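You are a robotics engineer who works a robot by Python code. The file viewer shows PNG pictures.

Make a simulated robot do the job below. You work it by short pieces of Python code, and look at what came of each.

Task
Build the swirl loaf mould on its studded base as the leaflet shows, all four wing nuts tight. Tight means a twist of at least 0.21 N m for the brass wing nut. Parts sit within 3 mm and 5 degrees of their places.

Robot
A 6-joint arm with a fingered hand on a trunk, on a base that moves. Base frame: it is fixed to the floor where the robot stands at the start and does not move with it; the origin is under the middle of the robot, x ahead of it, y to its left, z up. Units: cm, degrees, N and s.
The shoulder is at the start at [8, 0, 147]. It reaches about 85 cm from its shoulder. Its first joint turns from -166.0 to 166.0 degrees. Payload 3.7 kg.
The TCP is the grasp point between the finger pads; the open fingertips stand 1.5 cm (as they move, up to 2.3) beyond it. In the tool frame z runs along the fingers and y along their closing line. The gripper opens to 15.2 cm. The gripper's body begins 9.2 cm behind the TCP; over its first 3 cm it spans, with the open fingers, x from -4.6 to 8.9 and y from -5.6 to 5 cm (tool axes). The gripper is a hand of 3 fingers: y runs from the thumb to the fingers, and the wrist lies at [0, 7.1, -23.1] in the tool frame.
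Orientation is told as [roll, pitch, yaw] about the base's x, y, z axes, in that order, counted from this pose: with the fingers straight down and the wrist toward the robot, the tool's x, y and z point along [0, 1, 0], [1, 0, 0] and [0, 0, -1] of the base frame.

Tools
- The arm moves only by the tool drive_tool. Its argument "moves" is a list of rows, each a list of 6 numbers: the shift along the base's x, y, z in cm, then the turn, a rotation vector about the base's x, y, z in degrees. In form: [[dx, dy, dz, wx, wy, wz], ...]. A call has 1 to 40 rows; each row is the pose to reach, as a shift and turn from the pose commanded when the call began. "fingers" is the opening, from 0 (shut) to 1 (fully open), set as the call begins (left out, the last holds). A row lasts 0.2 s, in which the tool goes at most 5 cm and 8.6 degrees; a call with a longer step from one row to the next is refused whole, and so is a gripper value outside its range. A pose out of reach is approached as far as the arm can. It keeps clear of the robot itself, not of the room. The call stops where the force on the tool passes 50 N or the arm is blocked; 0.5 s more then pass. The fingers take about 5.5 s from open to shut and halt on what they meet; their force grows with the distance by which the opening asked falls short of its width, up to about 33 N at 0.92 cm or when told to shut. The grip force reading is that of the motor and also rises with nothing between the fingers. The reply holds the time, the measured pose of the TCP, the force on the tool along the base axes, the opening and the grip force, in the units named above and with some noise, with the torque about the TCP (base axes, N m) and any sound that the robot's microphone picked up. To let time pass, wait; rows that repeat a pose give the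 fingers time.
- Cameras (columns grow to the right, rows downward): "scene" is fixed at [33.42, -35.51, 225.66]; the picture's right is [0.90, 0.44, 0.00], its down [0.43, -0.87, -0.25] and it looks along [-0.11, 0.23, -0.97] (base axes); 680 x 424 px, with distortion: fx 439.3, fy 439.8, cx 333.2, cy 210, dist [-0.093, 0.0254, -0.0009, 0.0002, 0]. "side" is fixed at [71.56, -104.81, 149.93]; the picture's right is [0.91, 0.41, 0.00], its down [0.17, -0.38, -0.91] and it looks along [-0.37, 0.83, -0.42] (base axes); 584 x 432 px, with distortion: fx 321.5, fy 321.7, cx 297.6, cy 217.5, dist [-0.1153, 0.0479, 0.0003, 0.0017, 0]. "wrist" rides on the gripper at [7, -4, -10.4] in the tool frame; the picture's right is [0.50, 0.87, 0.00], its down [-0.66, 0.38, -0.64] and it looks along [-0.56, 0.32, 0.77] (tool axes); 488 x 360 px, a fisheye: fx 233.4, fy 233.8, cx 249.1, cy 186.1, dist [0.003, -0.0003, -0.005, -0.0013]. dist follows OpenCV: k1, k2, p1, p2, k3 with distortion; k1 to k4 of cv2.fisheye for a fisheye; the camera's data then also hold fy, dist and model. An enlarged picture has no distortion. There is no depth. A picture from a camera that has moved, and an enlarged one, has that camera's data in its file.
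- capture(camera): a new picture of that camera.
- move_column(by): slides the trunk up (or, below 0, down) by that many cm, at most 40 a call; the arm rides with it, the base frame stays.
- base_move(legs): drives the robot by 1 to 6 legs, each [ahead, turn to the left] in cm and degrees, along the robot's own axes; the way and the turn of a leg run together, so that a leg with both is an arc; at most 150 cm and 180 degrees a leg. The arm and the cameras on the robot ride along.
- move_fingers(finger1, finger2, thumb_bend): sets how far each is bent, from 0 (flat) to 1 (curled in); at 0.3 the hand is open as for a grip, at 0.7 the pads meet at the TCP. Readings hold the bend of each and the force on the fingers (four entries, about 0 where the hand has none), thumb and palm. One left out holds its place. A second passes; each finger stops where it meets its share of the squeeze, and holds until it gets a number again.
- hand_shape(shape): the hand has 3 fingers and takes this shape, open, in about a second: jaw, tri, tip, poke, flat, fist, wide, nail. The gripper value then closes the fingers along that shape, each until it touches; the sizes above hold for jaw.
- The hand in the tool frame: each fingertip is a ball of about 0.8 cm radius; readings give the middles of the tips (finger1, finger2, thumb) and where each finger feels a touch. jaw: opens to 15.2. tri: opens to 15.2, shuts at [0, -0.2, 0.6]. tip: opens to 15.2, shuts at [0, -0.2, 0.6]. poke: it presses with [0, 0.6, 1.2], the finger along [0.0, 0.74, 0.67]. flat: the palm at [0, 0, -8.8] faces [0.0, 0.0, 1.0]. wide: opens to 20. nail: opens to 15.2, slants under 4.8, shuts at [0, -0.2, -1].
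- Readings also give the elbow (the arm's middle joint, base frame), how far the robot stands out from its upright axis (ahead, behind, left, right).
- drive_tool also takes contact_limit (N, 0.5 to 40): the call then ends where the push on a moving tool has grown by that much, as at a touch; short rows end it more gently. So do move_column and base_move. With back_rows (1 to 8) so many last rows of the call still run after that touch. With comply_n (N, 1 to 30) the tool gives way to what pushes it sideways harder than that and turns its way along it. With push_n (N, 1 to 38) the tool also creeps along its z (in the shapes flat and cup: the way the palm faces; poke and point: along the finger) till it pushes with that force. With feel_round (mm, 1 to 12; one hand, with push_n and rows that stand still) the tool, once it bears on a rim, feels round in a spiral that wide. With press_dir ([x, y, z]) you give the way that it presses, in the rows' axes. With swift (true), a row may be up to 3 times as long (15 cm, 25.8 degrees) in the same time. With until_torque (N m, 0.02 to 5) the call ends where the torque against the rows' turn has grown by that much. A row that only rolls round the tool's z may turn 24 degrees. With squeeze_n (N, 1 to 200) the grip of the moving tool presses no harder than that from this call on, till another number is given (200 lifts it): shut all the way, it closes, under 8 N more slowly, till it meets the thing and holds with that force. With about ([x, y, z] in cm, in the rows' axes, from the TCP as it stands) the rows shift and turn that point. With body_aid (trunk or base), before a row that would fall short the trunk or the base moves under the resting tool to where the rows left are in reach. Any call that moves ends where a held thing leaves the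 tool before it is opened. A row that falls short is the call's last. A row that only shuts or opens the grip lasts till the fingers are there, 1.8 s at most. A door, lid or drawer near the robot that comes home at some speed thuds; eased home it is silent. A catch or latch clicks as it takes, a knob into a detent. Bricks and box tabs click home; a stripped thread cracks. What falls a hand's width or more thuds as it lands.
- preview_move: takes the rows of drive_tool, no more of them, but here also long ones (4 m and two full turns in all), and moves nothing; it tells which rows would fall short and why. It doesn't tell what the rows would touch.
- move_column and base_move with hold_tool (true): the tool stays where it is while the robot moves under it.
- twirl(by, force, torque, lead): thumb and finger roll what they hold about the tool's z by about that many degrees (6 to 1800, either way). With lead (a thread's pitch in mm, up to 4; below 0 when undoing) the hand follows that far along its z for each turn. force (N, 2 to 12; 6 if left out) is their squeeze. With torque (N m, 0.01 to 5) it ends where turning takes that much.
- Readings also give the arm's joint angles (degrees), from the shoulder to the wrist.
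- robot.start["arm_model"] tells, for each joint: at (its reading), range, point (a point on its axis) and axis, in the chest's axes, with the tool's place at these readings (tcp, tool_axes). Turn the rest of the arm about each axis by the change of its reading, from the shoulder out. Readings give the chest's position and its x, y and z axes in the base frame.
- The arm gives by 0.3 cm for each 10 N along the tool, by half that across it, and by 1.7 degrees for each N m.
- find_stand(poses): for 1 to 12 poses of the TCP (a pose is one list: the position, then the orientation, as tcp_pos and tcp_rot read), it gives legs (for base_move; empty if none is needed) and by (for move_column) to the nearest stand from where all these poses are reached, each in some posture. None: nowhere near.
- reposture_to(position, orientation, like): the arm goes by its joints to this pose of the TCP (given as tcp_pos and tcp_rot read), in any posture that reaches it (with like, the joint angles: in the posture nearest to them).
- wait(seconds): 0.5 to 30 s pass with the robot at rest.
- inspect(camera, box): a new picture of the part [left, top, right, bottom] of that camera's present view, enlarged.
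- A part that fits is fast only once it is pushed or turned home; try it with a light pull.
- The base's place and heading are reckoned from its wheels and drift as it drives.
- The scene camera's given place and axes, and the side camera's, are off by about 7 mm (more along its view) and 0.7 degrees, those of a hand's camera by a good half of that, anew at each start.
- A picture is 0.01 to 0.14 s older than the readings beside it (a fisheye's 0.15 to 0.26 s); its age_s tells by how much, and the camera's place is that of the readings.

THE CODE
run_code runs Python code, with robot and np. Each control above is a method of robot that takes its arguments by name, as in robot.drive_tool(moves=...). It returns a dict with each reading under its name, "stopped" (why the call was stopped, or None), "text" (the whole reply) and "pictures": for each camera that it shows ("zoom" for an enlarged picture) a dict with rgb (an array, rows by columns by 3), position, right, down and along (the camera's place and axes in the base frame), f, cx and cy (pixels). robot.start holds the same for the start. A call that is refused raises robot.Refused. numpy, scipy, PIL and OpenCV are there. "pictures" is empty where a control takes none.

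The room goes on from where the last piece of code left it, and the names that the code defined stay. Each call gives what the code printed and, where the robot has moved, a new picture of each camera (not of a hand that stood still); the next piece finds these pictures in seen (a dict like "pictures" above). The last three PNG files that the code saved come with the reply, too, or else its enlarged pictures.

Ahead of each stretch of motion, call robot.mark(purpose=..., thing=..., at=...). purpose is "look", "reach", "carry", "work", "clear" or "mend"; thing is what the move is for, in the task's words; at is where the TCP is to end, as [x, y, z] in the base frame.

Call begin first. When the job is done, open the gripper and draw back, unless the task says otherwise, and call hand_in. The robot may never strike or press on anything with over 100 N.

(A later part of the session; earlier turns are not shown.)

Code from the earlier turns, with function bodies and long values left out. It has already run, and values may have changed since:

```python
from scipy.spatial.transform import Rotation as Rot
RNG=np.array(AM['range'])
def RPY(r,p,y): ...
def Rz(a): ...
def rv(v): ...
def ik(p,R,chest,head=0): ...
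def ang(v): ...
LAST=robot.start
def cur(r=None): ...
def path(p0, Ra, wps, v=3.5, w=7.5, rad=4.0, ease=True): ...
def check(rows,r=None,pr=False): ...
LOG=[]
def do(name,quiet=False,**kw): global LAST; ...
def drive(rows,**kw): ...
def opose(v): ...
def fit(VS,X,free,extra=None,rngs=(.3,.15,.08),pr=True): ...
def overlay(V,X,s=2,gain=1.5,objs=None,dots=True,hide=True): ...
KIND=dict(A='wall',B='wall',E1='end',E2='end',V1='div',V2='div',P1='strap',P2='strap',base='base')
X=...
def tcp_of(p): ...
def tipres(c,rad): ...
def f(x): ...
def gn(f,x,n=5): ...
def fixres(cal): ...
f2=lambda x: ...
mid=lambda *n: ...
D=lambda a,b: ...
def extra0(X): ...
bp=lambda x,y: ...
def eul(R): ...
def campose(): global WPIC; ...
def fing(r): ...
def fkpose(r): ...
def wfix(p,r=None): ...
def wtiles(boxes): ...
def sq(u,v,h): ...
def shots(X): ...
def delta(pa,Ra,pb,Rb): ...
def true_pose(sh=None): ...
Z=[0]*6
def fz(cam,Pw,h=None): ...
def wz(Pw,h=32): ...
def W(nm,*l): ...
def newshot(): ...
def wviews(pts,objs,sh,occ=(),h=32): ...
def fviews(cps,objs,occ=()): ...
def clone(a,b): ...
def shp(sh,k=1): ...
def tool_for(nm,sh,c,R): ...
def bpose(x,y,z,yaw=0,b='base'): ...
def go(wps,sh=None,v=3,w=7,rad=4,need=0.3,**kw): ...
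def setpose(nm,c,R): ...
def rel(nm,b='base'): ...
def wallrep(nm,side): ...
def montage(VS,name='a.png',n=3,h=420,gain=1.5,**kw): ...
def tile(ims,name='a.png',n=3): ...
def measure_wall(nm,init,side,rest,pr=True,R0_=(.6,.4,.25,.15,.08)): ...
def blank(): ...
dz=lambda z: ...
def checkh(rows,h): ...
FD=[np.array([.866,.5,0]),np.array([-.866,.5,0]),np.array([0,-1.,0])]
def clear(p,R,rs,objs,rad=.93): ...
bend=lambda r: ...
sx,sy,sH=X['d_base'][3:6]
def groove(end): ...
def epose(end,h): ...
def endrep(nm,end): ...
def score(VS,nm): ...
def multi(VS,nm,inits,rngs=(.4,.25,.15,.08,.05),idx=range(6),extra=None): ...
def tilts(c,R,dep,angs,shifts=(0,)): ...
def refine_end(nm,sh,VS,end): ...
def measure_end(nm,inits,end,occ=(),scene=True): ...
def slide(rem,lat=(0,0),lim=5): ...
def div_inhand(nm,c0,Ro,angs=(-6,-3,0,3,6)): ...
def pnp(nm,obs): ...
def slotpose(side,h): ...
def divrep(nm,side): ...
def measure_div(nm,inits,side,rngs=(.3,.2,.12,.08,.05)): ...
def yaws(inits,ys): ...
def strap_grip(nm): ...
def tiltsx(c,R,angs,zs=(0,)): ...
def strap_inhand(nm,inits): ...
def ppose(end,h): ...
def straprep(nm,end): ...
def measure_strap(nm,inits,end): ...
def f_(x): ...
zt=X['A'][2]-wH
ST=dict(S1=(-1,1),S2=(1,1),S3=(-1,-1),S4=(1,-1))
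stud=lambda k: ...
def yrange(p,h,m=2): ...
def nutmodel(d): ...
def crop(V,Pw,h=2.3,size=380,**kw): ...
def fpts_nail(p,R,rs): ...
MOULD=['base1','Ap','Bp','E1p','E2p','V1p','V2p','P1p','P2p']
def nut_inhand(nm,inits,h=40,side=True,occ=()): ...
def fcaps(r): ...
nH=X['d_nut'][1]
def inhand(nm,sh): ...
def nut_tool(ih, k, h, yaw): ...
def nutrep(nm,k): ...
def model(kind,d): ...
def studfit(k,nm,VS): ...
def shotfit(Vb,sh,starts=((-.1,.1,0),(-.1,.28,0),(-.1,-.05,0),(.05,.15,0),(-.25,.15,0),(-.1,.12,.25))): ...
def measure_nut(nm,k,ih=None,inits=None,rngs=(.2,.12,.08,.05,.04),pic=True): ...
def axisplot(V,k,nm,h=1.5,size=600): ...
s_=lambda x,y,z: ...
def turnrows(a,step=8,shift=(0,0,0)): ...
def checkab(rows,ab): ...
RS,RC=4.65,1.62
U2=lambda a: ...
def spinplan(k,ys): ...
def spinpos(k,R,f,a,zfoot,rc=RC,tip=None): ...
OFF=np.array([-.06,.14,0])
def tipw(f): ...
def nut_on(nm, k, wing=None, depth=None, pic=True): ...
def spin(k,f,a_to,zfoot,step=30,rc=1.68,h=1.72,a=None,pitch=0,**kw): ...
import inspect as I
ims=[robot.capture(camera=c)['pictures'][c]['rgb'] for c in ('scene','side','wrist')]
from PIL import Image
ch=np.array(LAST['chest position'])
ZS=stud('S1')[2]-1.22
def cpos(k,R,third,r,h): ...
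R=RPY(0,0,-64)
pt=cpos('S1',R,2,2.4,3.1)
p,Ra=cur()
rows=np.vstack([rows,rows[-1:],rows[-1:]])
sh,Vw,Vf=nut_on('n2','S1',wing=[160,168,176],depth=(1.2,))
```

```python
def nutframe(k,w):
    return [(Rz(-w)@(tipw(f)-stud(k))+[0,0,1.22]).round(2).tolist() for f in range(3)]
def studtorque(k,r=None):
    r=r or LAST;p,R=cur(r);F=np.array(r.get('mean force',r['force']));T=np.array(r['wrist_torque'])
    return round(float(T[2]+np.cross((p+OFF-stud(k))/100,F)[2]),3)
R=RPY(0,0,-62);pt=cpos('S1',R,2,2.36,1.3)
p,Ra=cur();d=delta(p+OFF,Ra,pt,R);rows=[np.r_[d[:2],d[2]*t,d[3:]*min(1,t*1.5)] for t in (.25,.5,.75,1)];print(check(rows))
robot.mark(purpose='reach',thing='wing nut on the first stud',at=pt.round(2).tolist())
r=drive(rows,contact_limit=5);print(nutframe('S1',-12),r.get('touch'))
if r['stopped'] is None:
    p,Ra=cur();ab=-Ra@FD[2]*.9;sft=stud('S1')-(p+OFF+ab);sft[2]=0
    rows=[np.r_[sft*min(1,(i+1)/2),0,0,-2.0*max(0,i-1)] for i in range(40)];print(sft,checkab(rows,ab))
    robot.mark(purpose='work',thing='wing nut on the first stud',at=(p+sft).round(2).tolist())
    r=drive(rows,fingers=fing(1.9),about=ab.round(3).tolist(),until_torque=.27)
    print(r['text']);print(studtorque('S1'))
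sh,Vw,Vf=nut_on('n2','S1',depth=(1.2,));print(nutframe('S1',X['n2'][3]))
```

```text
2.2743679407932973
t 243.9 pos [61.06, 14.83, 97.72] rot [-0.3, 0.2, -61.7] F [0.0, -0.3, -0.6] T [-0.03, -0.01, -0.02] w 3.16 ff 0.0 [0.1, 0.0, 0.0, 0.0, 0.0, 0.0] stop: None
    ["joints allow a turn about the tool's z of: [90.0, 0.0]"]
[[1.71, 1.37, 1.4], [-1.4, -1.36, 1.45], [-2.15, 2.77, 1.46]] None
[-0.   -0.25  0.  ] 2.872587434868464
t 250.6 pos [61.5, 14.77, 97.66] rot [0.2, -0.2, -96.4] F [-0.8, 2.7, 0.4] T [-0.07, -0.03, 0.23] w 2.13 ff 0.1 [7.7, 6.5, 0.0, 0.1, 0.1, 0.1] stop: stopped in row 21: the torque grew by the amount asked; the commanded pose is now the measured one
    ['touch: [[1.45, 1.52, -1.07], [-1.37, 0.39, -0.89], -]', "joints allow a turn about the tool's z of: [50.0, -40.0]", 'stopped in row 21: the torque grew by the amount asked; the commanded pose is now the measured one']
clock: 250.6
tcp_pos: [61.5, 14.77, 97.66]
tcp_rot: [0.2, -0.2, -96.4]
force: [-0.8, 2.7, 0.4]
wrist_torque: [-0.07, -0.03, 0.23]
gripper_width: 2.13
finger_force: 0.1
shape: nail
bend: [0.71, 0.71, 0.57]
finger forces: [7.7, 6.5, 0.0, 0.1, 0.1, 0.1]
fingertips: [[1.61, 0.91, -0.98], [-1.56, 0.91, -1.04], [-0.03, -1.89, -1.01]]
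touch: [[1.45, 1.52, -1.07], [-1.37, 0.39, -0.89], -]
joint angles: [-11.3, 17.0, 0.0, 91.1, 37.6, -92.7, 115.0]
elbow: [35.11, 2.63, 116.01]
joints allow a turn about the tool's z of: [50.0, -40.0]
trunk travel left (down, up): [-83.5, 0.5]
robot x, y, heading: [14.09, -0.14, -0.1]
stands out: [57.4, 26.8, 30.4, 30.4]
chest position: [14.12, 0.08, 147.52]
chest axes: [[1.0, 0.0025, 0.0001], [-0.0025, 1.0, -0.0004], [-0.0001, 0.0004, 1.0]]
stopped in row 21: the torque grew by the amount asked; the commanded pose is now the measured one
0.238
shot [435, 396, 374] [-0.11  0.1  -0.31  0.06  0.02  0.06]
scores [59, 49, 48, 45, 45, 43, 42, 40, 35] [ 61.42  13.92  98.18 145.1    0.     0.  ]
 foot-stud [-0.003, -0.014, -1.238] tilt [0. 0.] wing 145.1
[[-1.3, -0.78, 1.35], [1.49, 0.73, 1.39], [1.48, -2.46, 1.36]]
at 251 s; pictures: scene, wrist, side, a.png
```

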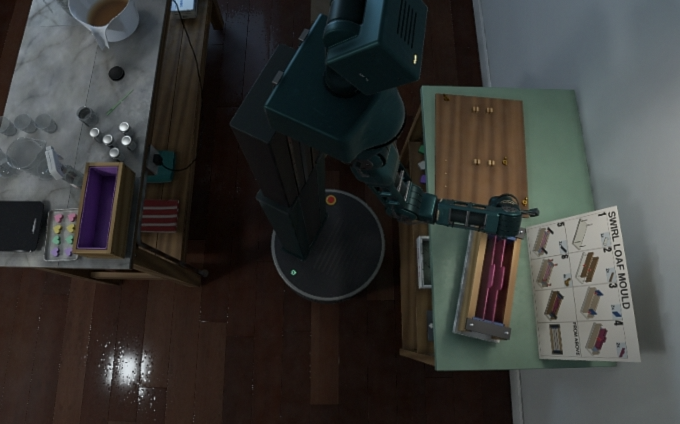

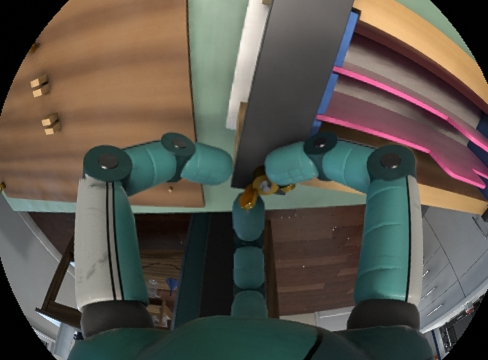

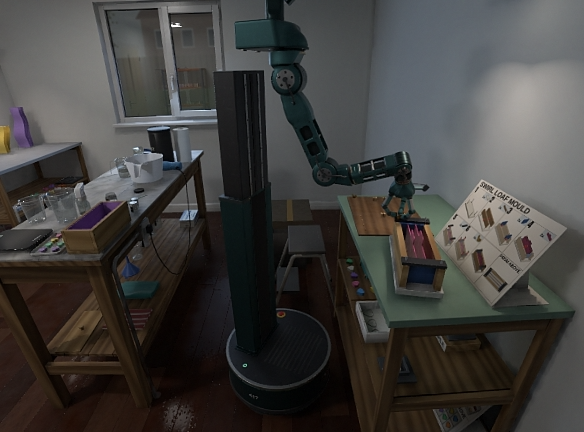

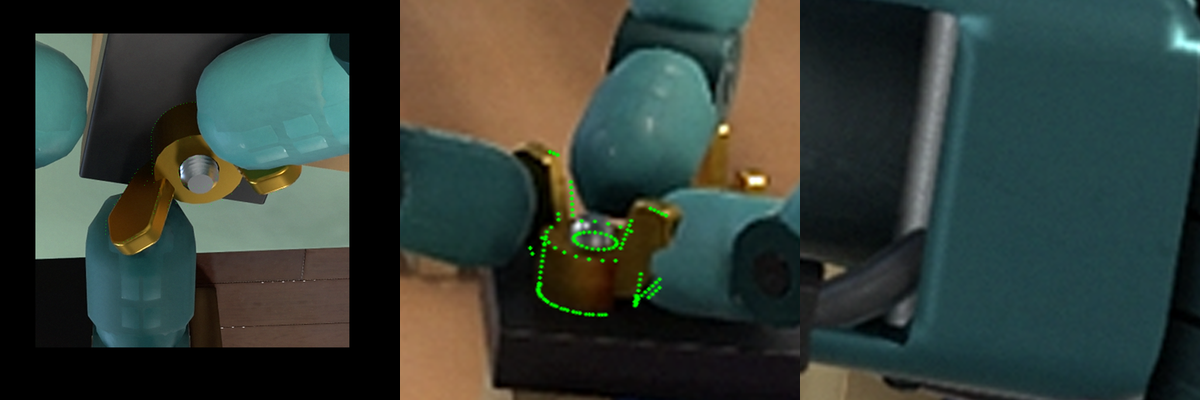

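```python
p,Ra=cur();ab=-Ra@FD[2]*.9
rows=[np.r_[0,0,0,0,0,-3.0*(i+1)] for i in range(4)]
r=drive(rows,about=ab.round(3).tolist(),until_torque=.16);print(studtorque('S1'))
sh,Vw,Vf=nut_on('n2','S1',wing=[125,135,145],depth=(1.2,));print(nutframe('S1',X['n2'][3]))
for i in range(3):
    c=robot.capture(camera='wrist');print({k:v for k,v in c.items() if k!='pictures'})
```

```text
t 251.7 pos [61.62, 14.83, 97.67] rot [0.1, -0.1, -108.2] F [0.7, 3.0, 0.1] T [-0.07, 0.0, 0.32] w 2.02 ff 0.0 [11.3, 9.7, 0.1, 0.0, 0.0, 0.0] stop: None
    ['touch: [[1.51, 1.55, -1.03], [-1.43, 0.54, -1.03], -]', "joints allow a turn about the tool's z of: [40.0, -50.0]"]
0.317
shot [100, 92, 86] [ 0.1   0.07 -0.03  0.07 -0.11 -0.1 ]
scores [76, 67, 66] [ 61.4   13.93  98.17 135.06   0.     0.  ]
 foot-stud [-0.019, -0.005, -1.244] tilt [0. 0.] wing 135.1
[[-1.21, -0.74, 1.35], [1.76, 0.8, 1.38], [1.52, -2.51, 1.37]]
{'stopped': None, 'text': 'taken', 'taken': ''}
{'stopped': None, 'text': 'taken', 'taken': ''}
{'stopped': None, 'text': 'taken', 'taken': ''}
at 252 s; pictures: scene, wrist, side, a.png
```

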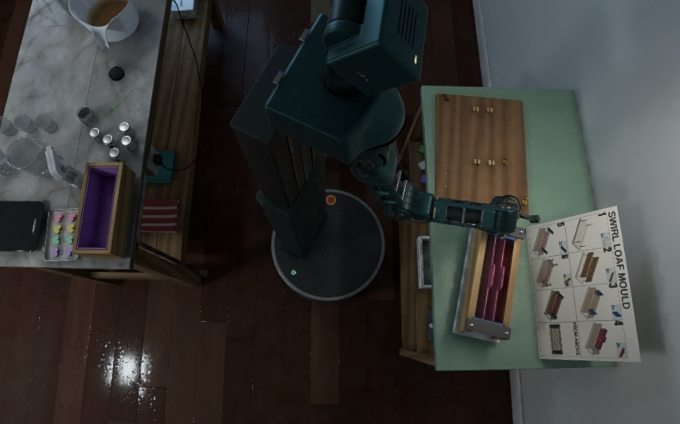

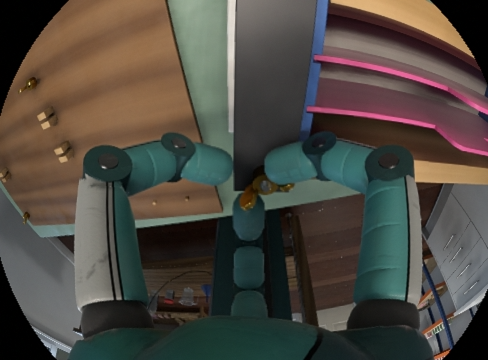

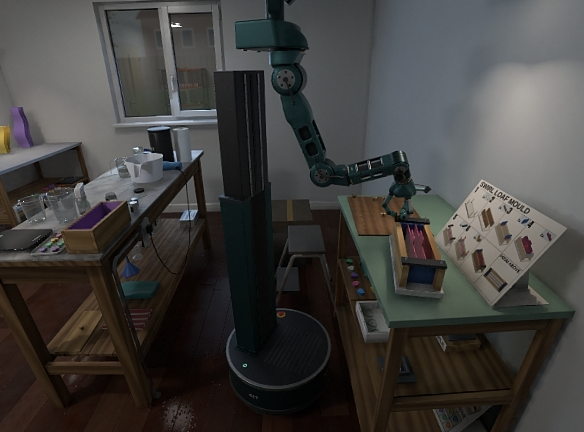

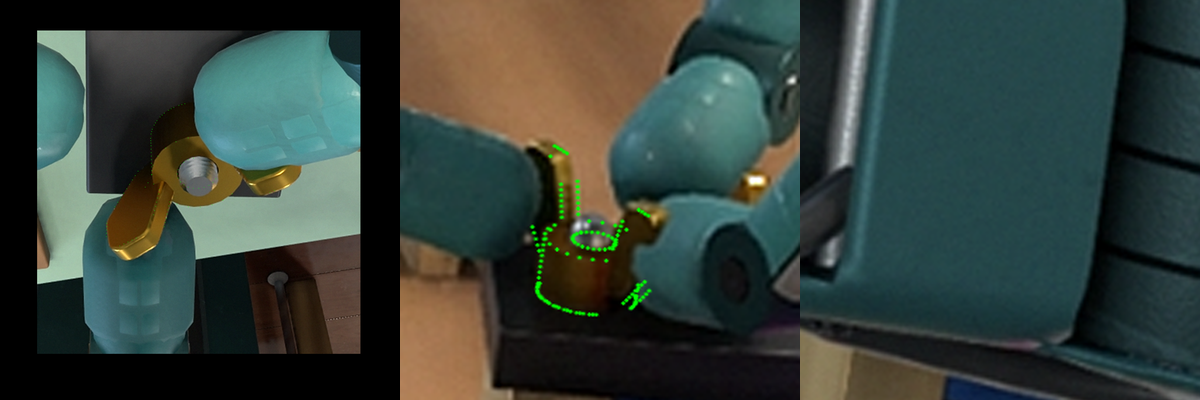

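```python
TIGHT={'S1':(0.317,135.1)}
ims=[]
for nm in ('n1','n3','n4'):
    c=X[nm][:3].copy();Vf=fviews([('scene',c),('side',c)],[nm],[]);x0=X[nm].copy()
    fit(Vf,X,{nm:[0,1,3]},None,rngs=(.3,.2,.1),pr=False);print(nm,x0.round(2),(X[nm]-x0).round(2));ims+=[crop(V,c,3,330) for V in Vf];X[nm]=x0
tile(ims,n=4)
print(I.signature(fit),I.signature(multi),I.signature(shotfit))
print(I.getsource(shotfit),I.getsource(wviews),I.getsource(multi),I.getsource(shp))
p,Ra=cur();p=p+OFF;ab=-Ra@FD[2]*.9
R1=Rz(14)@Ra;p1=p+ab+R1@FD[2]*1.1
R2=Rz(24)@Ra;p2=p+ab+R2@FD[2]*1.2+[0,0,3.6]
Rn=RPY(0,0,-57.4);pn=np.r_[X['n1'][:2],96.1]-Rn@[.14,.07,0]
rows=np.vstack([delta(p,Ra,(p+p1)/2,Rz(7)@Ra),delta(p,Ra,p1+[0,0,.2],R1)])
rr=path(p1+[0,0,.2],R1,[(p2,R2),(pn,Rn)],v=3.6,w=7,rad=1.5)
rows=np.vstack([rows]+[delta(p,Ra,p1+[0,0,.2]+x[:3],rv(x[3:])@R1) for x in rr]);print(len(rows),check(rows));print(rows[:8].round(2))
for h in (142,141,140): print(h,yrange(np.r_[pn[:2],86.6],h),yrange(np.r_[pn[:2],89.6],h))
```

```text
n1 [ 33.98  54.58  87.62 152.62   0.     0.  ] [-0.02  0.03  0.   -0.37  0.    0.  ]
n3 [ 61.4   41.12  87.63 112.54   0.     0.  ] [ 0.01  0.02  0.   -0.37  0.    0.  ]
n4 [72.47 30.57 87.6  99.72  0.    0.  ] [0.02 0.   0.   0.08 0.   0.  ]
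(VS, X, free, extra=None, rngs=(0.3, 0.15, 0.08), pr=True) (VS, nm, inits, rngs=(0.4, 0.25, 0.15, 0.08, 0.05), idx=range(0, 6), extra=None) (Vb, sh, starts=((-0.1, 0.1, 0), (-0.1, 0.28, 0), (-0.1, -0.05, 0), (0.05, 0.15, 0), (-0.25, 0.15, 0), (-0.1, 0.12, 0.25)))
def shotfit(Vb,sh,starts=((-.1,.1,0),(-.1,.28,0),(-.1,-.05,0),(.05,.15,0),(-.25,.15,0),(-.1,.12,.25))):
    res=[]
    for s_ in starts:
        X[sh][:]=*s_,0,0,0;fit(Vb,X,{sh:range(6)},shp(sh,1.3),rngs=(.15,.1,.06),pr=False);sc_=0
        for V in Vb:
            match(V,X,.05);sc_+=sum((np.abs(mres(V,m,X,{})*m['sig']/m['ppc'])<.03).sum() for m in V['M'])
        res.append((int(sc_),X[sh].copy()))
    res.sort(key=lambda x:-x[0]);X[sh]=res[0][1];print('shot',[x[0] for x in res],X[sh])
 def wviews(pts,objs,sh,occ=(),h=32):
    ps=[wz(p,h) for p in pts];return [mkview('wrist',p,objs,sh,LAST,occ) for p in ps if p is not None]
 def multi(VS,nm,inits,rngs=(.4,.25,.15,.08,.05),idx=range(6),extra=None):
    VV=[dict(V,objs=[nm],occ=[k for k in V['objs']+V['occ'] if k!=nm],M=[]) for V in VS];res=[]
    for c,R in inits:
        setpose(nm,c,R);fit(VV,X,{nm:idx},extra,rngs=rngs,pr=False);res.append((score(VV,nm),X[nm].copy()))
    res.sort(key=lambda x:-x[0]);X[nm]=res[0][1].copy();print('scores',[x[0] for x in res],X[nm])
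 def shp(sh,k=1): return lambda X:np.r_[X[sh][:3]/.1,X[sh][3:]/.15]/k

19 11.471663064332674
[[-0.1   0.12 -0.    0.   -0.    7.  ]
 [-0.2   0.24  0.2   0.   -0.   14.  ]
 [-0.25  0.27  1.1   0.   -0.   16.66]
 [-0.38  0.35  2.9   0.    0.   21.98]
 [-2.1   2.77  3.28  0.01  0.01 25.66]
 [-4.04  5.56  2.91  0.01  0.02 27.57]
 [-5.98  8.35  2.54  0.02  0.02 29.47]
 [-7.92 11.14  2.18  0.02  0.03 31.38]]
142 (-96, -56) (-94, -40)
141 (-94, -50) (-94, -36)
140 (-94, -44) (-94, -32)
at 252 s; pictures: a.png
```

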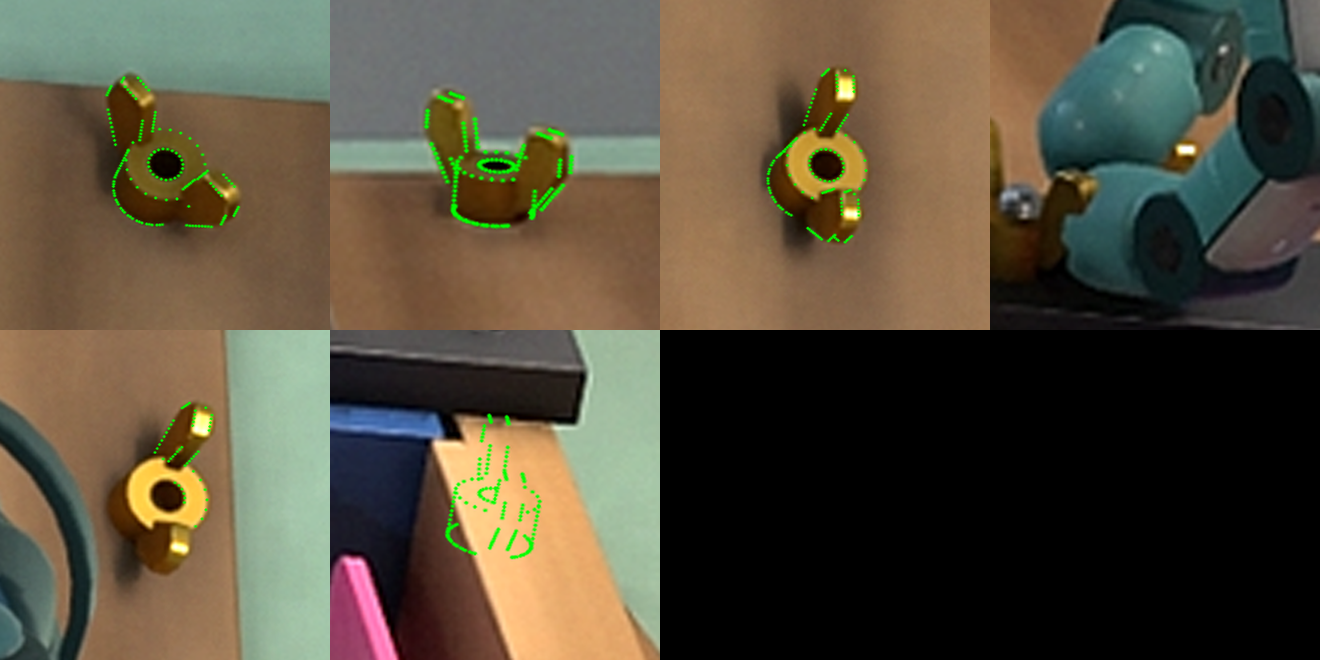

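```python
def release(k,third,name,op=2.5):
    p,Ra=cur();p=p+OFF;ab=-Ra@FD[third]*.9;rows=[]
    for a,e,z in ((7,1.,0),(14,1.1,.3),(19,1.2,1.5),(22,1.2,3.0)):
        R1=Rz(a)@Ra;rows.append(delta(p,Ra,p+ab+R1@FD[third]*e+[0,0,z],R1))
    print(check(rows));robot.mark(purpose='clear',thing=name,at=(p+rows[-1][:3]).round(2).tolist())
    return drive(rows,fingers=fing(op))
r=release('S1',2,'wing nut on the first stud')
assert r['stopped'] is None
Rn=RPY(0,0,-57.4);pn=np.r_[X['n1'][:2],96.1]-Rn@FD[1]*.1-OFF
robot.mark(purpose='reach',thing='second wing nut',at=np.r_[pn[:2],86.65].round(2).tolist())
p,Ra=cur()
r=go([(p+[-3,5,1.2],Rz(5)@Ra),(pn,Rn)],v=4,w=7)
r=do('move_column',by=-6.5)
sh=newshot();c=X['n1'][:3].copy();Vw=wviews([c],['n1'],sh,h=45);shotfit(Vw,sh);tile([crop(V,c,3,500) for V in Vw])
```

```text
12.256673816462495
t 252.9 pos [61.31, 15.07, 100.63] rot [0.4, 0.1, -86.9] F [-0.4, 0.2, 0.0] T [0.02, -0.01, 0.01] w 3.24 ff 0.0 [0.0, 0.1, 0.0, 0.1, 0.1, 0.0] stop: None
    ["joints allow a turn about the tool's z of: [60.0, -20.0]"]
rows 14 margin 12.3
t 256.2 pos [34.01, 54.52, 96.37] rot [-0.3, 0.0, -57.3] F [0.3, 0.0, 0.9] T [0.03, 0.01, 0.02] w 3.24 ff 0.1 [0.1, 0.1, 0.1, 0.1, 0.0, 0.1] stop: None
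    ["joints allow a turn about the tool's z of: [40.0, -20.0]"]
t 257.5 pos [33.97, 54.47, 89.7] rot [-0.3, 0.1, -57.4] F [0.2, 0.1, -0.4] T [0.03, 0.0, 0.01] w 3.24 ff 0.0 [0.0, 0.0, 0.0, 0.0, 0.1, 0.0] stop: None
shot [80, 80, 80, 29, 22, 20] [ 0.04  0.07 -0.01  0.04 -0.02  0.01]
at 258 s; pictures: scene, wrist, side, a.png
```

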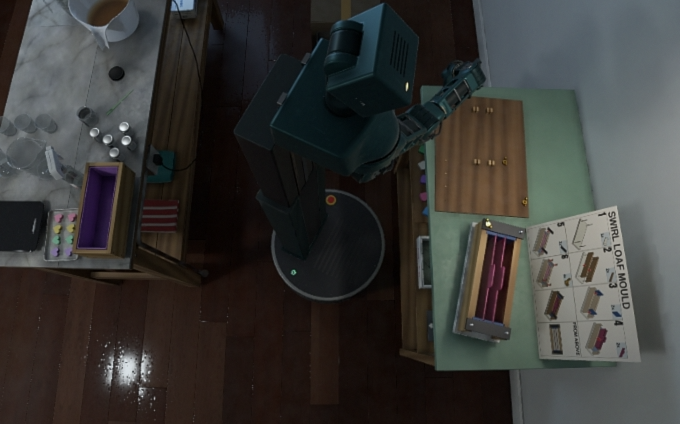

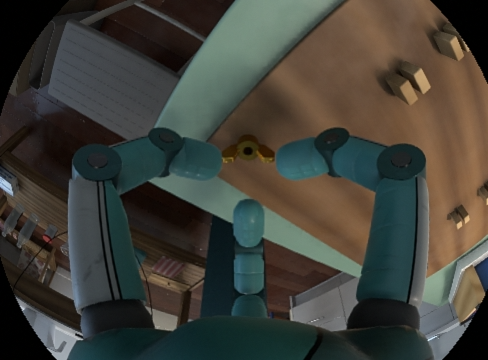

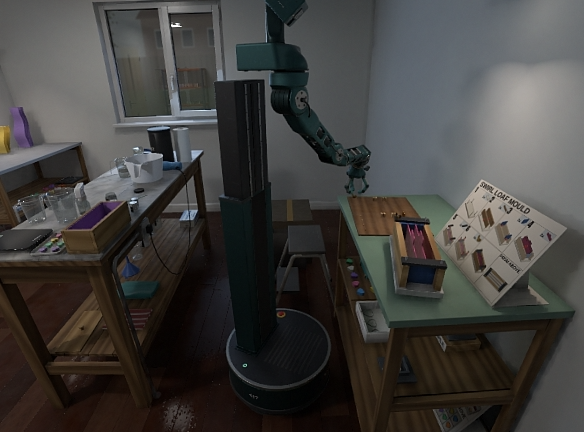

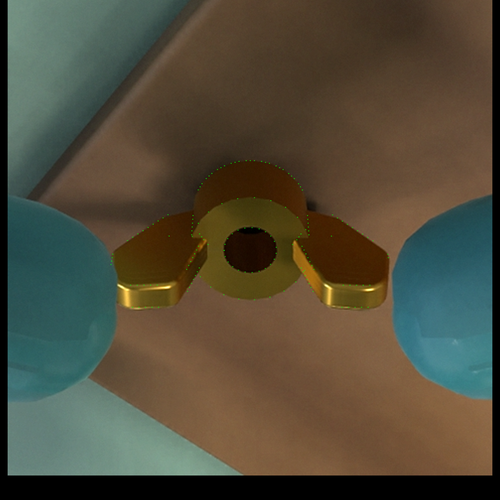

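```python
def picknut(nm,sh,Rn,perp,name,off=None):
    p,Ra=true_pose(sh);pt=np.r_[X[nm][:2],86.62]-Rn@FD[perp]*.1+(0 if off is None else off);d=delta(p,Ra,pt,Rn);d[2]=86.62-cur()[0][2]
    rows=[np.r_[d[:2],d[2]*t,d[3:]] for t in (.3,.6,.85,1)];assert check(rows)>0
    robot.mark(purpose='reach',thing=name,at=pt.round(2).tolist())
    r=drive(rows,contact_limit=3);assert cur()[0][2]<86.85
    return drive([Z],fingers=0,squeeze_n=5)
r=picknut('n1',sh,Rn,1,'second wing nut')
n1_0=X['n1'].copy()
sh,Vw=nut_inhand('n1',[(n1_0[:3],Rz(n1_0[3]))],side=False);ih=inhand('n1',sh);print(ih[0],np.degrees(ih[1][:2,2]),r['fingertips']);tile([crop(Vw[0],X['n1'][:3],2.3,600)])
```

```text
t 259.2 pos [34.04, 54.71, 86.67] rot [0.2, 0.0, -57.3] F [0.9, 0.3, 0.2] T [-0.03, -0.01, -0.03] w 3.24 ff 0.1 [0.3, 0.1, 0.1, 0.0, 0.0, 0.0] stop: None
    ["joints allow a turn about the tool's z of: [40.0, 0.0]"]
t 260.5 pos [34.02, 54.69, 86.65] rot [0.2, 0.0, -57.3] F [0.5, -0.2, 0.6] T [-0.03, 0.01, 0.0] w 1.36 ff 4.5 [2.7, 4.4, 0.0, 0.0, 1.4, 0.1] stop: None
    ['mean force: [-0.02, -0.2, 0.98]', 'touch: [[0.52, 0.76, -1.07], [-0.91, 0.38, -0.85], [-0.56, -1.24, -0.96]]', "joints allow a turn about the tool's z of: [40.0, 0.0]"]
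scores [44] [ 33.93  54.6   87.62 150.61   1.24   0.78]
[-0.12  0.03 -0.97] [0.18 1.46] [[1.19, 0.73, -1.0], [-1.29, 0.78, -0.99], [0.08, -1.49, -1.07]]
at 261 s; pictures: scene, wrist, side, a.png
```

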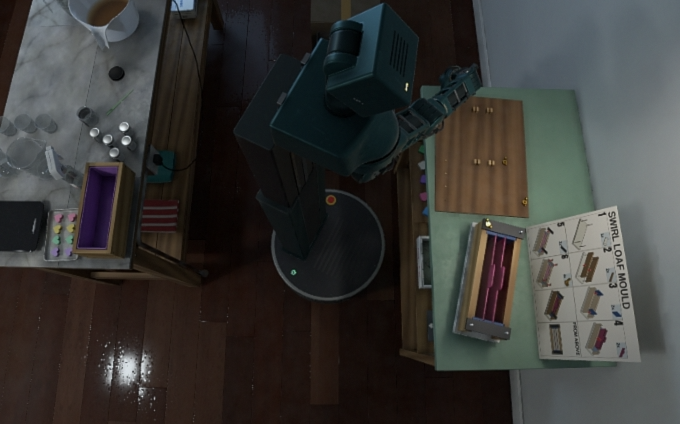

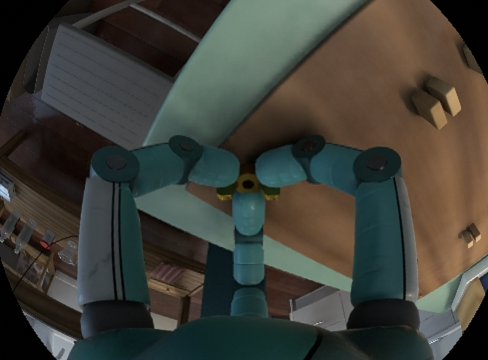

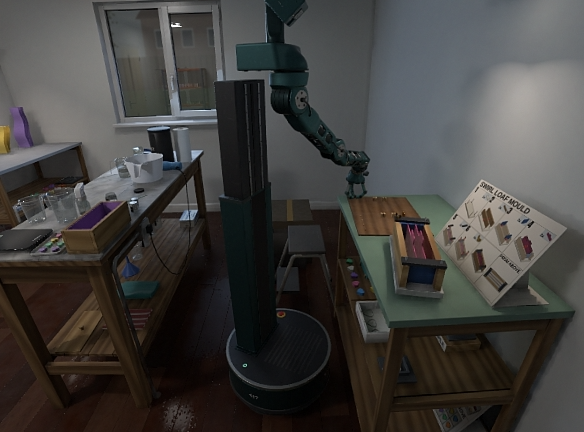

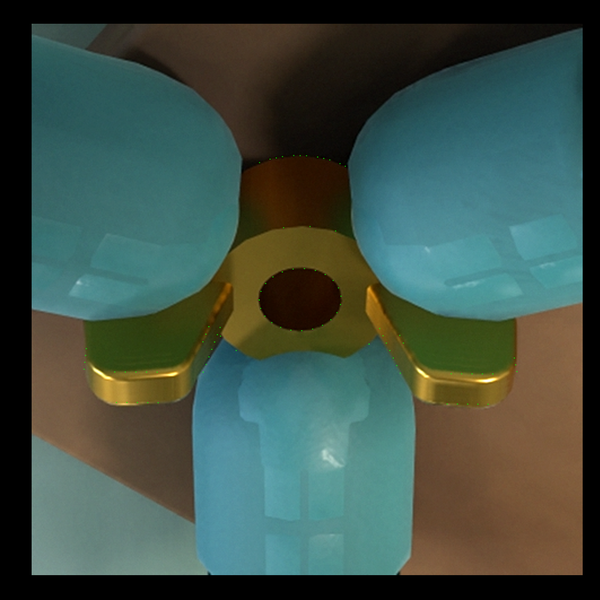

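```python
print(LAST['chest position'])
for z in (97.6,99,100.5,102): print(z,yrange(np.r_[stud('S3')[:2],z],141))
p,Ra=cur();p=p+OFF
def carryrows(k,ih,yaw,mids,h=.55,zc=101.2):
    p,Ra=cur();p=p+OFF
    pt,Rt=nut_tool(ih,k,h,yaw)
    rr=path(p+[0,0,1.6],Ra,mids+[(np.r_[pt[:2],zc],Rt),(pt,Rt)],v=3.6,w=6,rad=2)
    rows=np.vstack([dz(.3),dz(.8),dz(1.6),rr+dz(1.6),rr[-1]+dz(1.6),rr[-1]+dz(1.6)]);return rows,pt
ih0=(ih[0],Rn.T@Rz(150.6))
for yaw in (-108,-112,-116):
  for ym in (-75,-85,-95):
    rows,pt=carryrows('S3',ih0,yaw,[(np.array([46,32,101.5]),RPY(0,0,ym))]);print(yaw,ym,len(rows),check(rows))
```

```text
[14.1, 0.04, 140.93]
97.6 (-188, -102)
99 (-188, -106)
100.5 (-188, -110)
102 (-188, -114)
-108 -75 30 -5.977280145432729
-108 -85 30 -4.412993873938092
-108 -95 30 -3.168641604752196
-112 -75 30 -4.657247279057557
-112 -85 30 -3.0995779664821157
-112 -95 30 -1.7253068201097932
-116 -75 30 -3.482000948702421
-116 -85 30 -1.8009147348336114
-116 -95 30 -0.29955412300458306
at 261 s; pictures: none, as the robot has not moved
```

```python
def carryrows(k,ih,yaw,mids,h=.55,zc=100.6,dy=-4):
    p,Ra=cur();p=p+OFF
    pt,Rt=nut_tool(ih,k,h,yaw)
    rr=path(p+[0,0,1.6],Ra,mids+[(np.r_[pt[:2],zc],Rz(dy)@Rt),(pt,Rt)],v=3.6,w=7,rad=2)
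    rows=np.vstack([dz(.3),dz(.8),dz(1.6),rr+dz(1.6),rr[-1]+dz(1.6),rr[-1]+dz(1.6)]);return rows,pt
for q in ([46,30,100.8],[53,14,100.8],[60,0,100.8],[64,-8,100.8]): print(q,yrange(q,141))
for yaw in (-108,-110):
  for ym in (-100,-105,-110):
    rows,pt=carryrows('S3',ih0,yaw,[(np.array([49,20,100.8]),RPY(0,0,ym))]);print(yaw,ym,len(rows),check(rows))
```

```text
[46, 30, 100.8] (-116, -62)
[53, 14, 100.8] (-144, -96)
[60, 0, 100.8] (-168, -114)
[64, -8, 100.8] (-178, -116)
-108 -100 30 -1.5688265538511246
-108 -105 30 -0.7748575537643347
-108 -110 30 0.013476168417938084
-110 -100 30 -0.9512963364123266
-110 -105 30 -0.1257512822055844
-110 -110 30 0.658325303114438
at 261 s; pictures: none, as the robot has not moved
```

```python
rows,pt=carryrows('S3',ih0,-110,[(np.array([49,22,100.8]),RPY(0,0,-104)),(np.array([60.5,-1,100.8]),RPY(0,0,-119))]);m=check(rows);print(len(rows),m);assert m>1
robot.mark(purpose='carry',thing='second wing nut',at=np.r_[pt[:2],97.6].round(2).tolist())
r=drive(rows)
sh,Vw,Vf,Vb=measure_nut('n1','S3',ih0,pic=False);VV=studfit('S3','n1',Vw+Vf[:1]);ih=inhand('n1',sh);print(ih[0],np.degrees(ih[1][:2,2]))
tile([crop(Vw[0],X['n1'][:3],2.3,500),axisplot(Vw[0],'S3','n1',size=500),axisplot(Vf[0],'S3','n1',h=2.5,size=500)])
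```

```text
30 2.6938246799077774
t 266.7 pos [68.11, -16.03, 98.97] rot [-0.2, -0.4, -110.4] F [0.2, -1.0, -0.7] T [-0.03, -0.01, -0.02] w 1.35 ff 3.3 [2.3, 3.0, 0.0, 0.0, 1.2, 0.0] stop: None
    ['mean force: [-0.02, -0.32, -0.05]', 'touch: [[0.54, 0.89, -1.04], [-0.77, 0.34, -0.9], [-0.71, -1.2, -1.07]]', "joints allow a turn about the tool's z of: [80.0, -10.0]"]
shot [388, 377, 372, 367, 348, 330] [-0.12  0.28 -0.08 -0.56 -0.01  0.29]
scores [75] [ 67.81 -15.8   99.96  98.8   -1.38  -2.6 ]
 foot-stud [-0.164, 0.063, 0.534] tilt [-2.77  0.71] wing 98.1
 stud seen - model [-0.015, 0.043] [26, 26] foot - stud seen [-0.148, 0.02, 0.534]
[-0.16  0.14 -1.06] [-2.85  1.22]
at 267 s; pictures: scene, wrist, side, a.png
```

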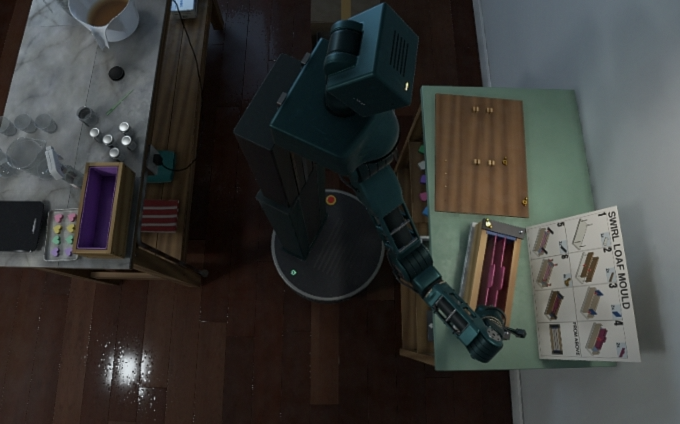

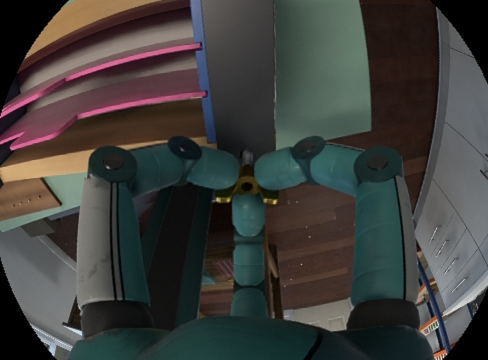

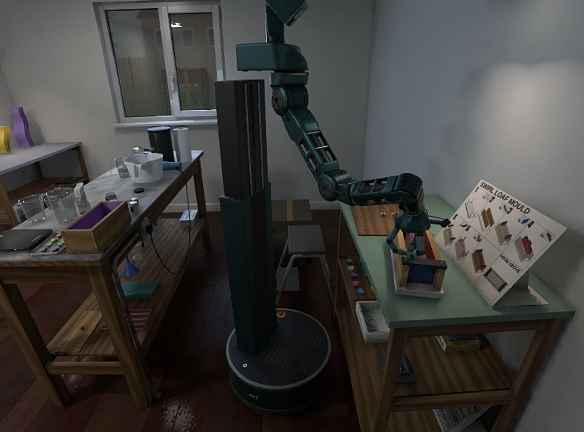

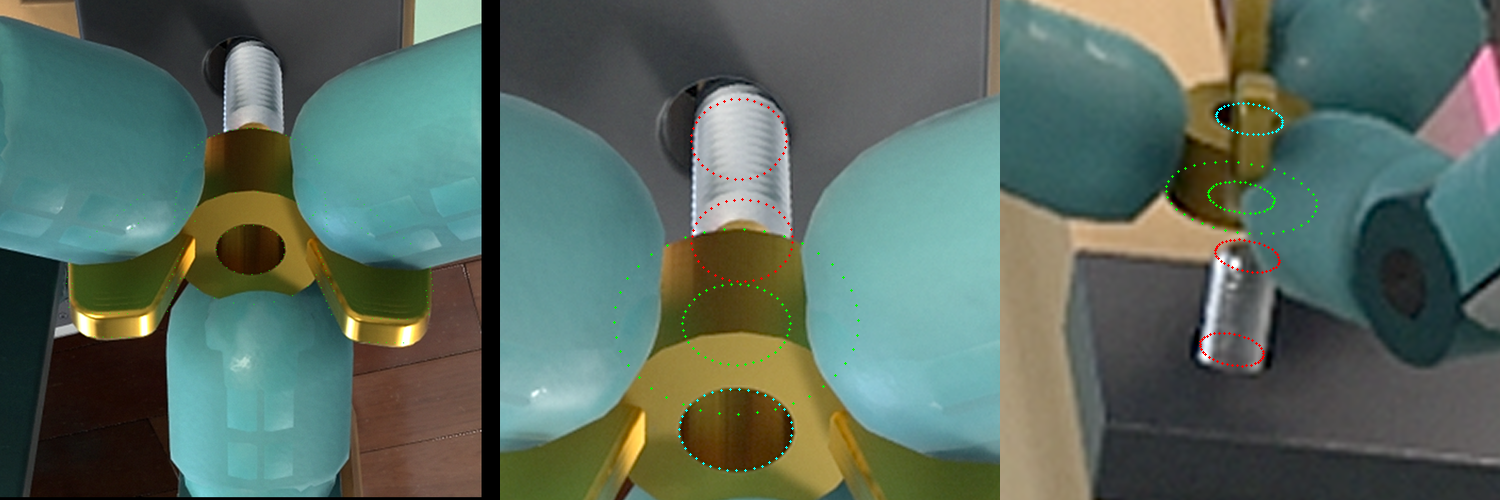

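```python
def lower(nm,k,sh,adj=(0,0,0),zs=(.3,.12,0,-.15,-.3,-.45,-.6,-.75,-.9),lim=2.2):
    p,Ra=true_pose(sh);c,Rn_=opose(X[nm]);foot=W(nm,0,0,-nH);w=np.cross(Rn_[:,2],[0,0,1.]);Rc=Rot.from_rotvec(w).as_matrix()
    rows=[np.r_[X['st'][:3]+adj+[0,0,z]+Rc@(p-foot)-p,np.degrees(w)] for z in zs];m=check(rows);print(np.round(rows[0],2),m);assert m>0
    p0,R0_=cur();r=drive(rows,contact_limit=lim);p1,R1=cur();print('foot est',(p+p1-p0+R1@R0_.T@(foot-p)-X['st'][:3]).round(2));return r
r=lower('n1','S3',sh,(-.015,0,0))
sh,Vw,Vf,Vb=measure_nut('n1','S3',ih,pic=False);ih2=inhand('n1',sh);print(ih2[0],np.degrees(ih2[1][:2,2]))
tile([crop(Vw[0],X['n1'][:3],2.3,500),axisplot(Vw[0],'S3','n1',size=500),axisplot(Vf[0],'S3','n1',h=2.5,size=500)])
```

```text
[ 0.12 -0.02 -0.24  0.71  2.77 -0.  ] 4.4064869728367455
t 268.9 pos [68.31, -16.27, 97.57] rot [-2.9, -0.5, -110.0] F [-1.4, 0.8, 1.7] T [-0.02, -0.03, 0.02] w 1.36 ff 3.0 [2.4, 3.2, 0.0, 0.0, 1.4, 0.0] stop: None
    ['touch: [[0.5, 0.8, -1.0], [-0.88, 0.31, -1.0], [-0.52, -1.09, -1.11]]', "joints allow a turn about the tool's z of: [80.0, -10.0]"]
foot est [ 0.06 -0.22 -0.86]
shot [311, 235, 229, 208, 179, 176] [-0.22  0.5  -0.03 -0.83 -0.36  0.22]
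scores [84] [ 68.   -15.82  98.59  98.18  -0.    -1.74]
 foot-stud [0.02, 0.058, -0.83] tilt [-1.77  0.03] wing 98.2
[-0.11  0.1  -1.05] [-3.93  1.73]
at 269 s; pictures: scene, wrist, side, a.png
```

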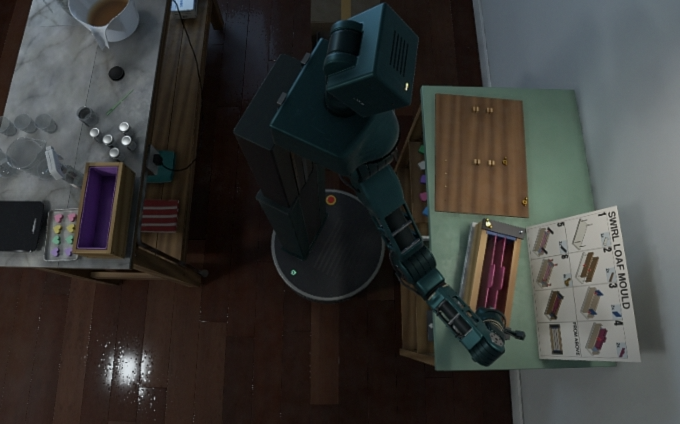

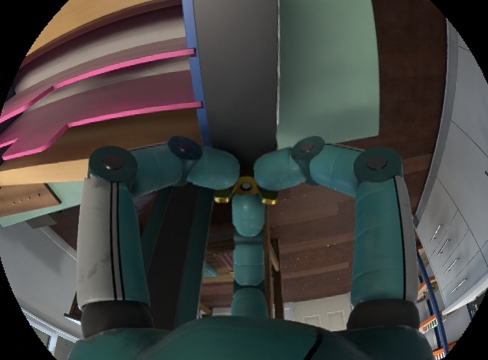

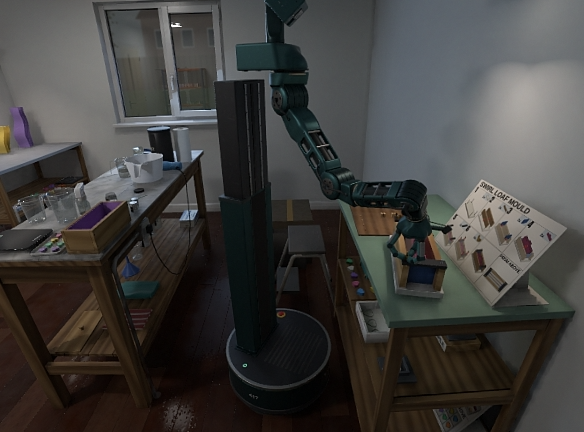

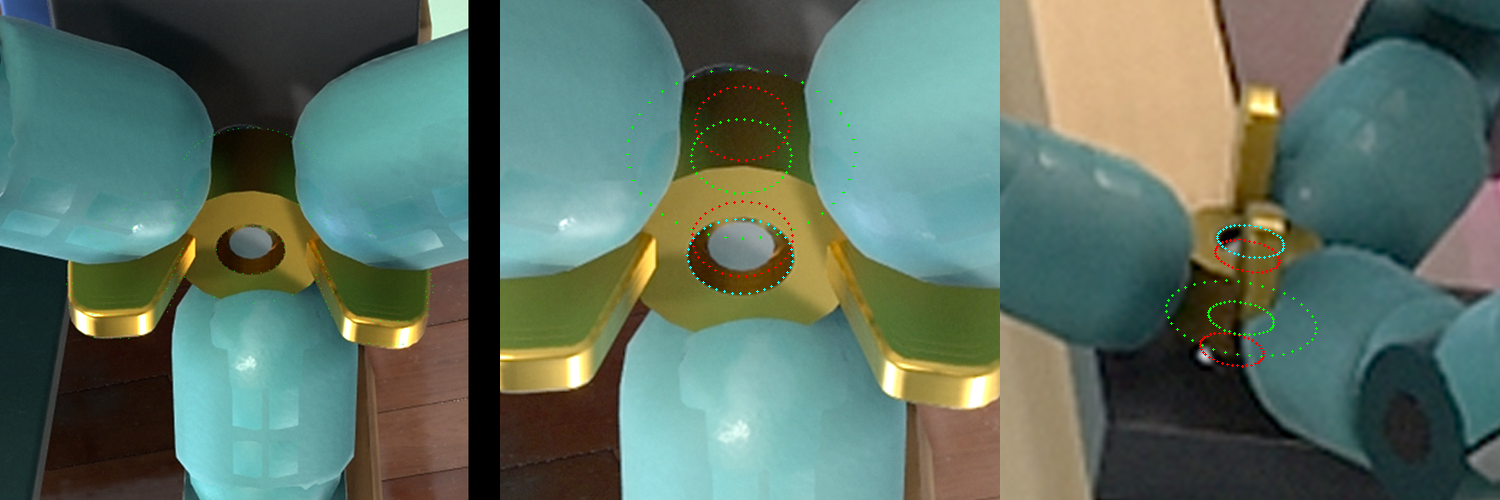

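```python
def startturn(nm,k,sh,a,name):
    p,Ra=true_pose(sh);ab=X[nm][:3]-[0,0,.4]-p;rows=turnrows(a);m=checkab(rows,ab);print(ab,m);assert m>1
    robot.mark(purpose='work',thing=name,at=p.round(2).tolist())
    return drive(rows,about=ab.round(3).tolist(),push_n=2.5,press_dir=[0,0,-1])
r=startturn('n1','S3',sh,-74,'second wing nut')
sh,Vw,Vf,Vb=measure_nut('n1','S3',ih2,pic=True)
print(spinplan('S3',range(-180,-105,5)))
```

```text
[-0.09 -0.06  0.65] 8.038852009841719
t 271.3 pos [68.24, -16.26, 97.41] rot [-3.2, -0.2, 175.7] F [-3.1, 0.6, 2.0] T [0.0, -0.05, 0.05] w 1.41 ff 4.8 [3.8, 6.2, 0.0, 0.1, 0.5, 0.0] stop: None
    ['touch: [[0.49, 0.87, -1.13], [-0.88, 0.37, -0.99], [-0.19, -0.81, -1.23]]', "joints allow a turn about the tool's z of: [0.0, -90.0]"]
shot [191, 185, 168, 157, 155, 95] [-0.23  0.06  0.08 -0.   -0.07 -0.31]
scores [33] [ 67.94 -16.32  98.72  28.25  -1.62   4.91]
 foot-stud [-0.16, -0.451, -0.7] tilt [5.75 1.98] wing 29.3
[(-180, 1, 13.3, 2.4), (-180, 2, 10.0, 2.7), (-175, 1, 18.0, 1.6), (-175, 2, 15.0, 2.7), (-170, 1, 22.7, 0.8), (-170, 2, 19.9, 2.7), (-165, 0, 18.1, 0.8), (-165, 2, 19.8, 2.7), (-160, 0, 22.6, 1.6), (-160, 2, 18.1, 2.7), (-155, 0, 22.1, 1.7), (-155, 2, 16.3, 2.7), (-150, 0, 19.9, 1.7), (-150, 2, 14.4, 2.7), (-145, 0, 17.5, 1.7), (-145, 2, 12.4, 2.7), (-140, 0, 15.0, 1.7), (-140, 2, 10.4, 2.7), (-135, 0, 12.3, 1.7), (-135, 2, 8.4, 2.7), (-130, 0, 9.6, 1.6), (-130, 2, 6.3, 2.7), (-125, 0, 6.8, 1.3), (-125, 2, 4.3, 2.7), (-120, 0, 3.9, 1.3), (-120, 2, 2.3, 2.7), (-110, 1, 7.7, 0.7)]
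at 271 s; pictures: scene, wrist, side, a.png
```

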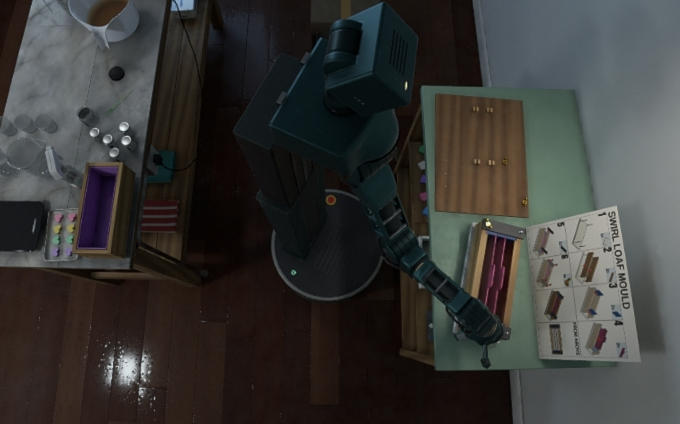

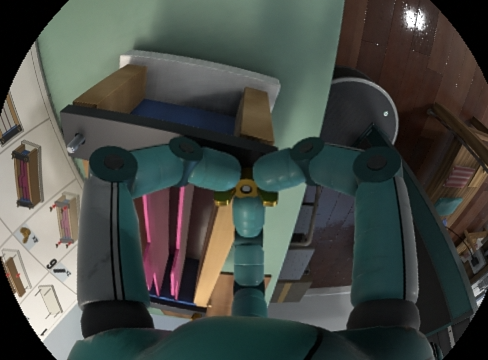

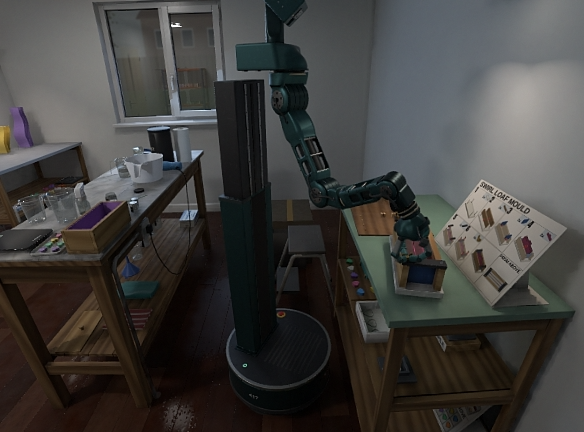

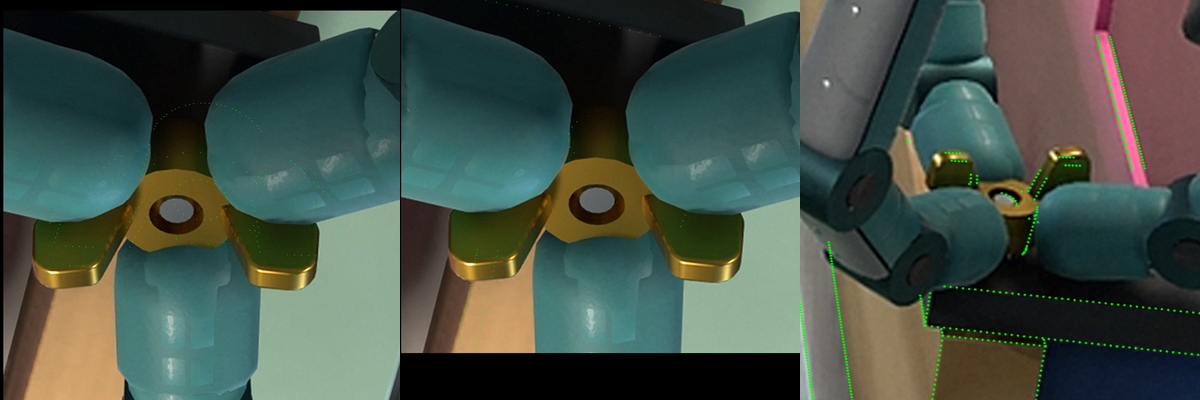

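```python
def tospin(k,ptrue,yaw,f,wing,zfoot,name):
    _,Ra=cur();R=RPY(0,0,yaw);fd=ang(R@FD[f]);a0=min((wing+90,wing-90,wing+270,wing-270),key=lambda a:abs(a-fd))
    pt=spinpos(k,R,f,a0,zfoot+.27,1.72);zt_=pt[2]-ptrue[2];n=15;rows=[]
    w=delta(ptrue,Ra,ptrue,R)[3:];sm=lambda t:(lambda u:u*u*(3-2*u))(np.clip(t,0,1))
    nt=max(8,int(np.ceil(np.linalg.norm(w)/7.5)));n=max(15,3+nt+1)
    for i in range(1,n+1):
        rows.append(np.r_[(pt-ptrue)[:2]*sm((i-(n-6))/6),zt_*sm((i-1)/4),w*np.clip((i-3)/nt,0,1)])
    rows+=[rows[-1]];m=check(rows);print('a0',a0,'margin',m,len(rows));assert m>.5
    robot.mark(purpose='reach',thing=name,at=pt.round(2).tolist())
    r=drive(rows,fingers=fing(RS),squeeze_n=200);return a0,pt
ptrue=stud('S3')+[0,0,nH-.85]-cur()[1]@[-.11,.1,-1.1];print(ptrue-cur()[0])
a0,pt=tospin('S3',ptrue,-128,2,25,stud('S3')[2]-.85,'second wing nut')
STARTS=[(x,y,0) for x in (-.25,-.05,.12) for y in (-.05,.12,.3,.48)]
def nut_on(nm,k,wing=None,depth=None,pic=True):
    sh=newshot();KIND[nm]='nut';a,b=ST[k];B_=lambda *l:W('base1',*l)
    Vb=wviews([B_(a*sx,b*sy,9),B_(a*2,b*sy,9),B_(-a*sx,b*sy,9),B_(a*sx,b*10,8),B_(a*7,b*17.5,0),B_(0,b*8,8)],MOULD,sh,h=45)
    if Vb: shotfit(Vb,sh,STARTS)
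    c=stud(k)+[0,0,.3];Vw=wviews([c],[nm],sh,h=45);Vf=fviews([('side',c),('scene',c)],[nm],[])
    inits=[(stud(k)+[0,0,nH-d_],Rz(w_)) for d_ in (depth or (.7,.95,1.2)) for w_ in (wing or range(0,180,20))]
    multi(Vw+Vf,nm,inits,rngs=(.2,.12,.06),idx=range(4),extra=lambda X:(X[nm][:2]-stud(k)[:2])/.04);nutrep(nm,k)
    if pic: tile([crop(V,c,3,400) for V in Vw+Vf])
    return sh,Vw,Vf
sh,Vw,Vf=nut_on('n1','S3',wing=[15,25,35],depth=(.75,.9))
print('true-plan',true_pose(sh)[0]-pt,LAST['fingertips'])
```

```text
[-0.14  0.32  0.05]
a0 115 margin 6.866811377410087 16
t 276.7 pos [64.58, -18.38, 99.96] rot [0.3, 0.0, -127.7] F [-0.6, -0.3, -0.8] T [0.01, -0.01, 0.04] w 7.55 ff 0.0 [0.0, 0.0, 0.0, 0.1, 0.0, 0.1] stop: None
    ["joints allow a turn about the tool's z of: [60.0, -10.0]"]
shot [858, 811, 797, 777, 640, 588, 572, 531, 531, 465, 446, 436] [ 0.13  0.45 -0.13 -0.6   0.02  0.12]
scores [115, 114, 114, 104, 65, 64] [ 68.   -15.77  98.53  26.24   0.     0.  ]
 foot-stud [-0.012, 0.112, -0.892] tilt [0. 0.] wing 26.2
true-plan [ 0.29  0.05 -0.17] [[3.98, 2.31, 0.58], [-4.05, 2.29, 0.6], [-0.03, -4.52, 0.58]]
at 277 s; pictures: scene, wrist, side, a.png
```

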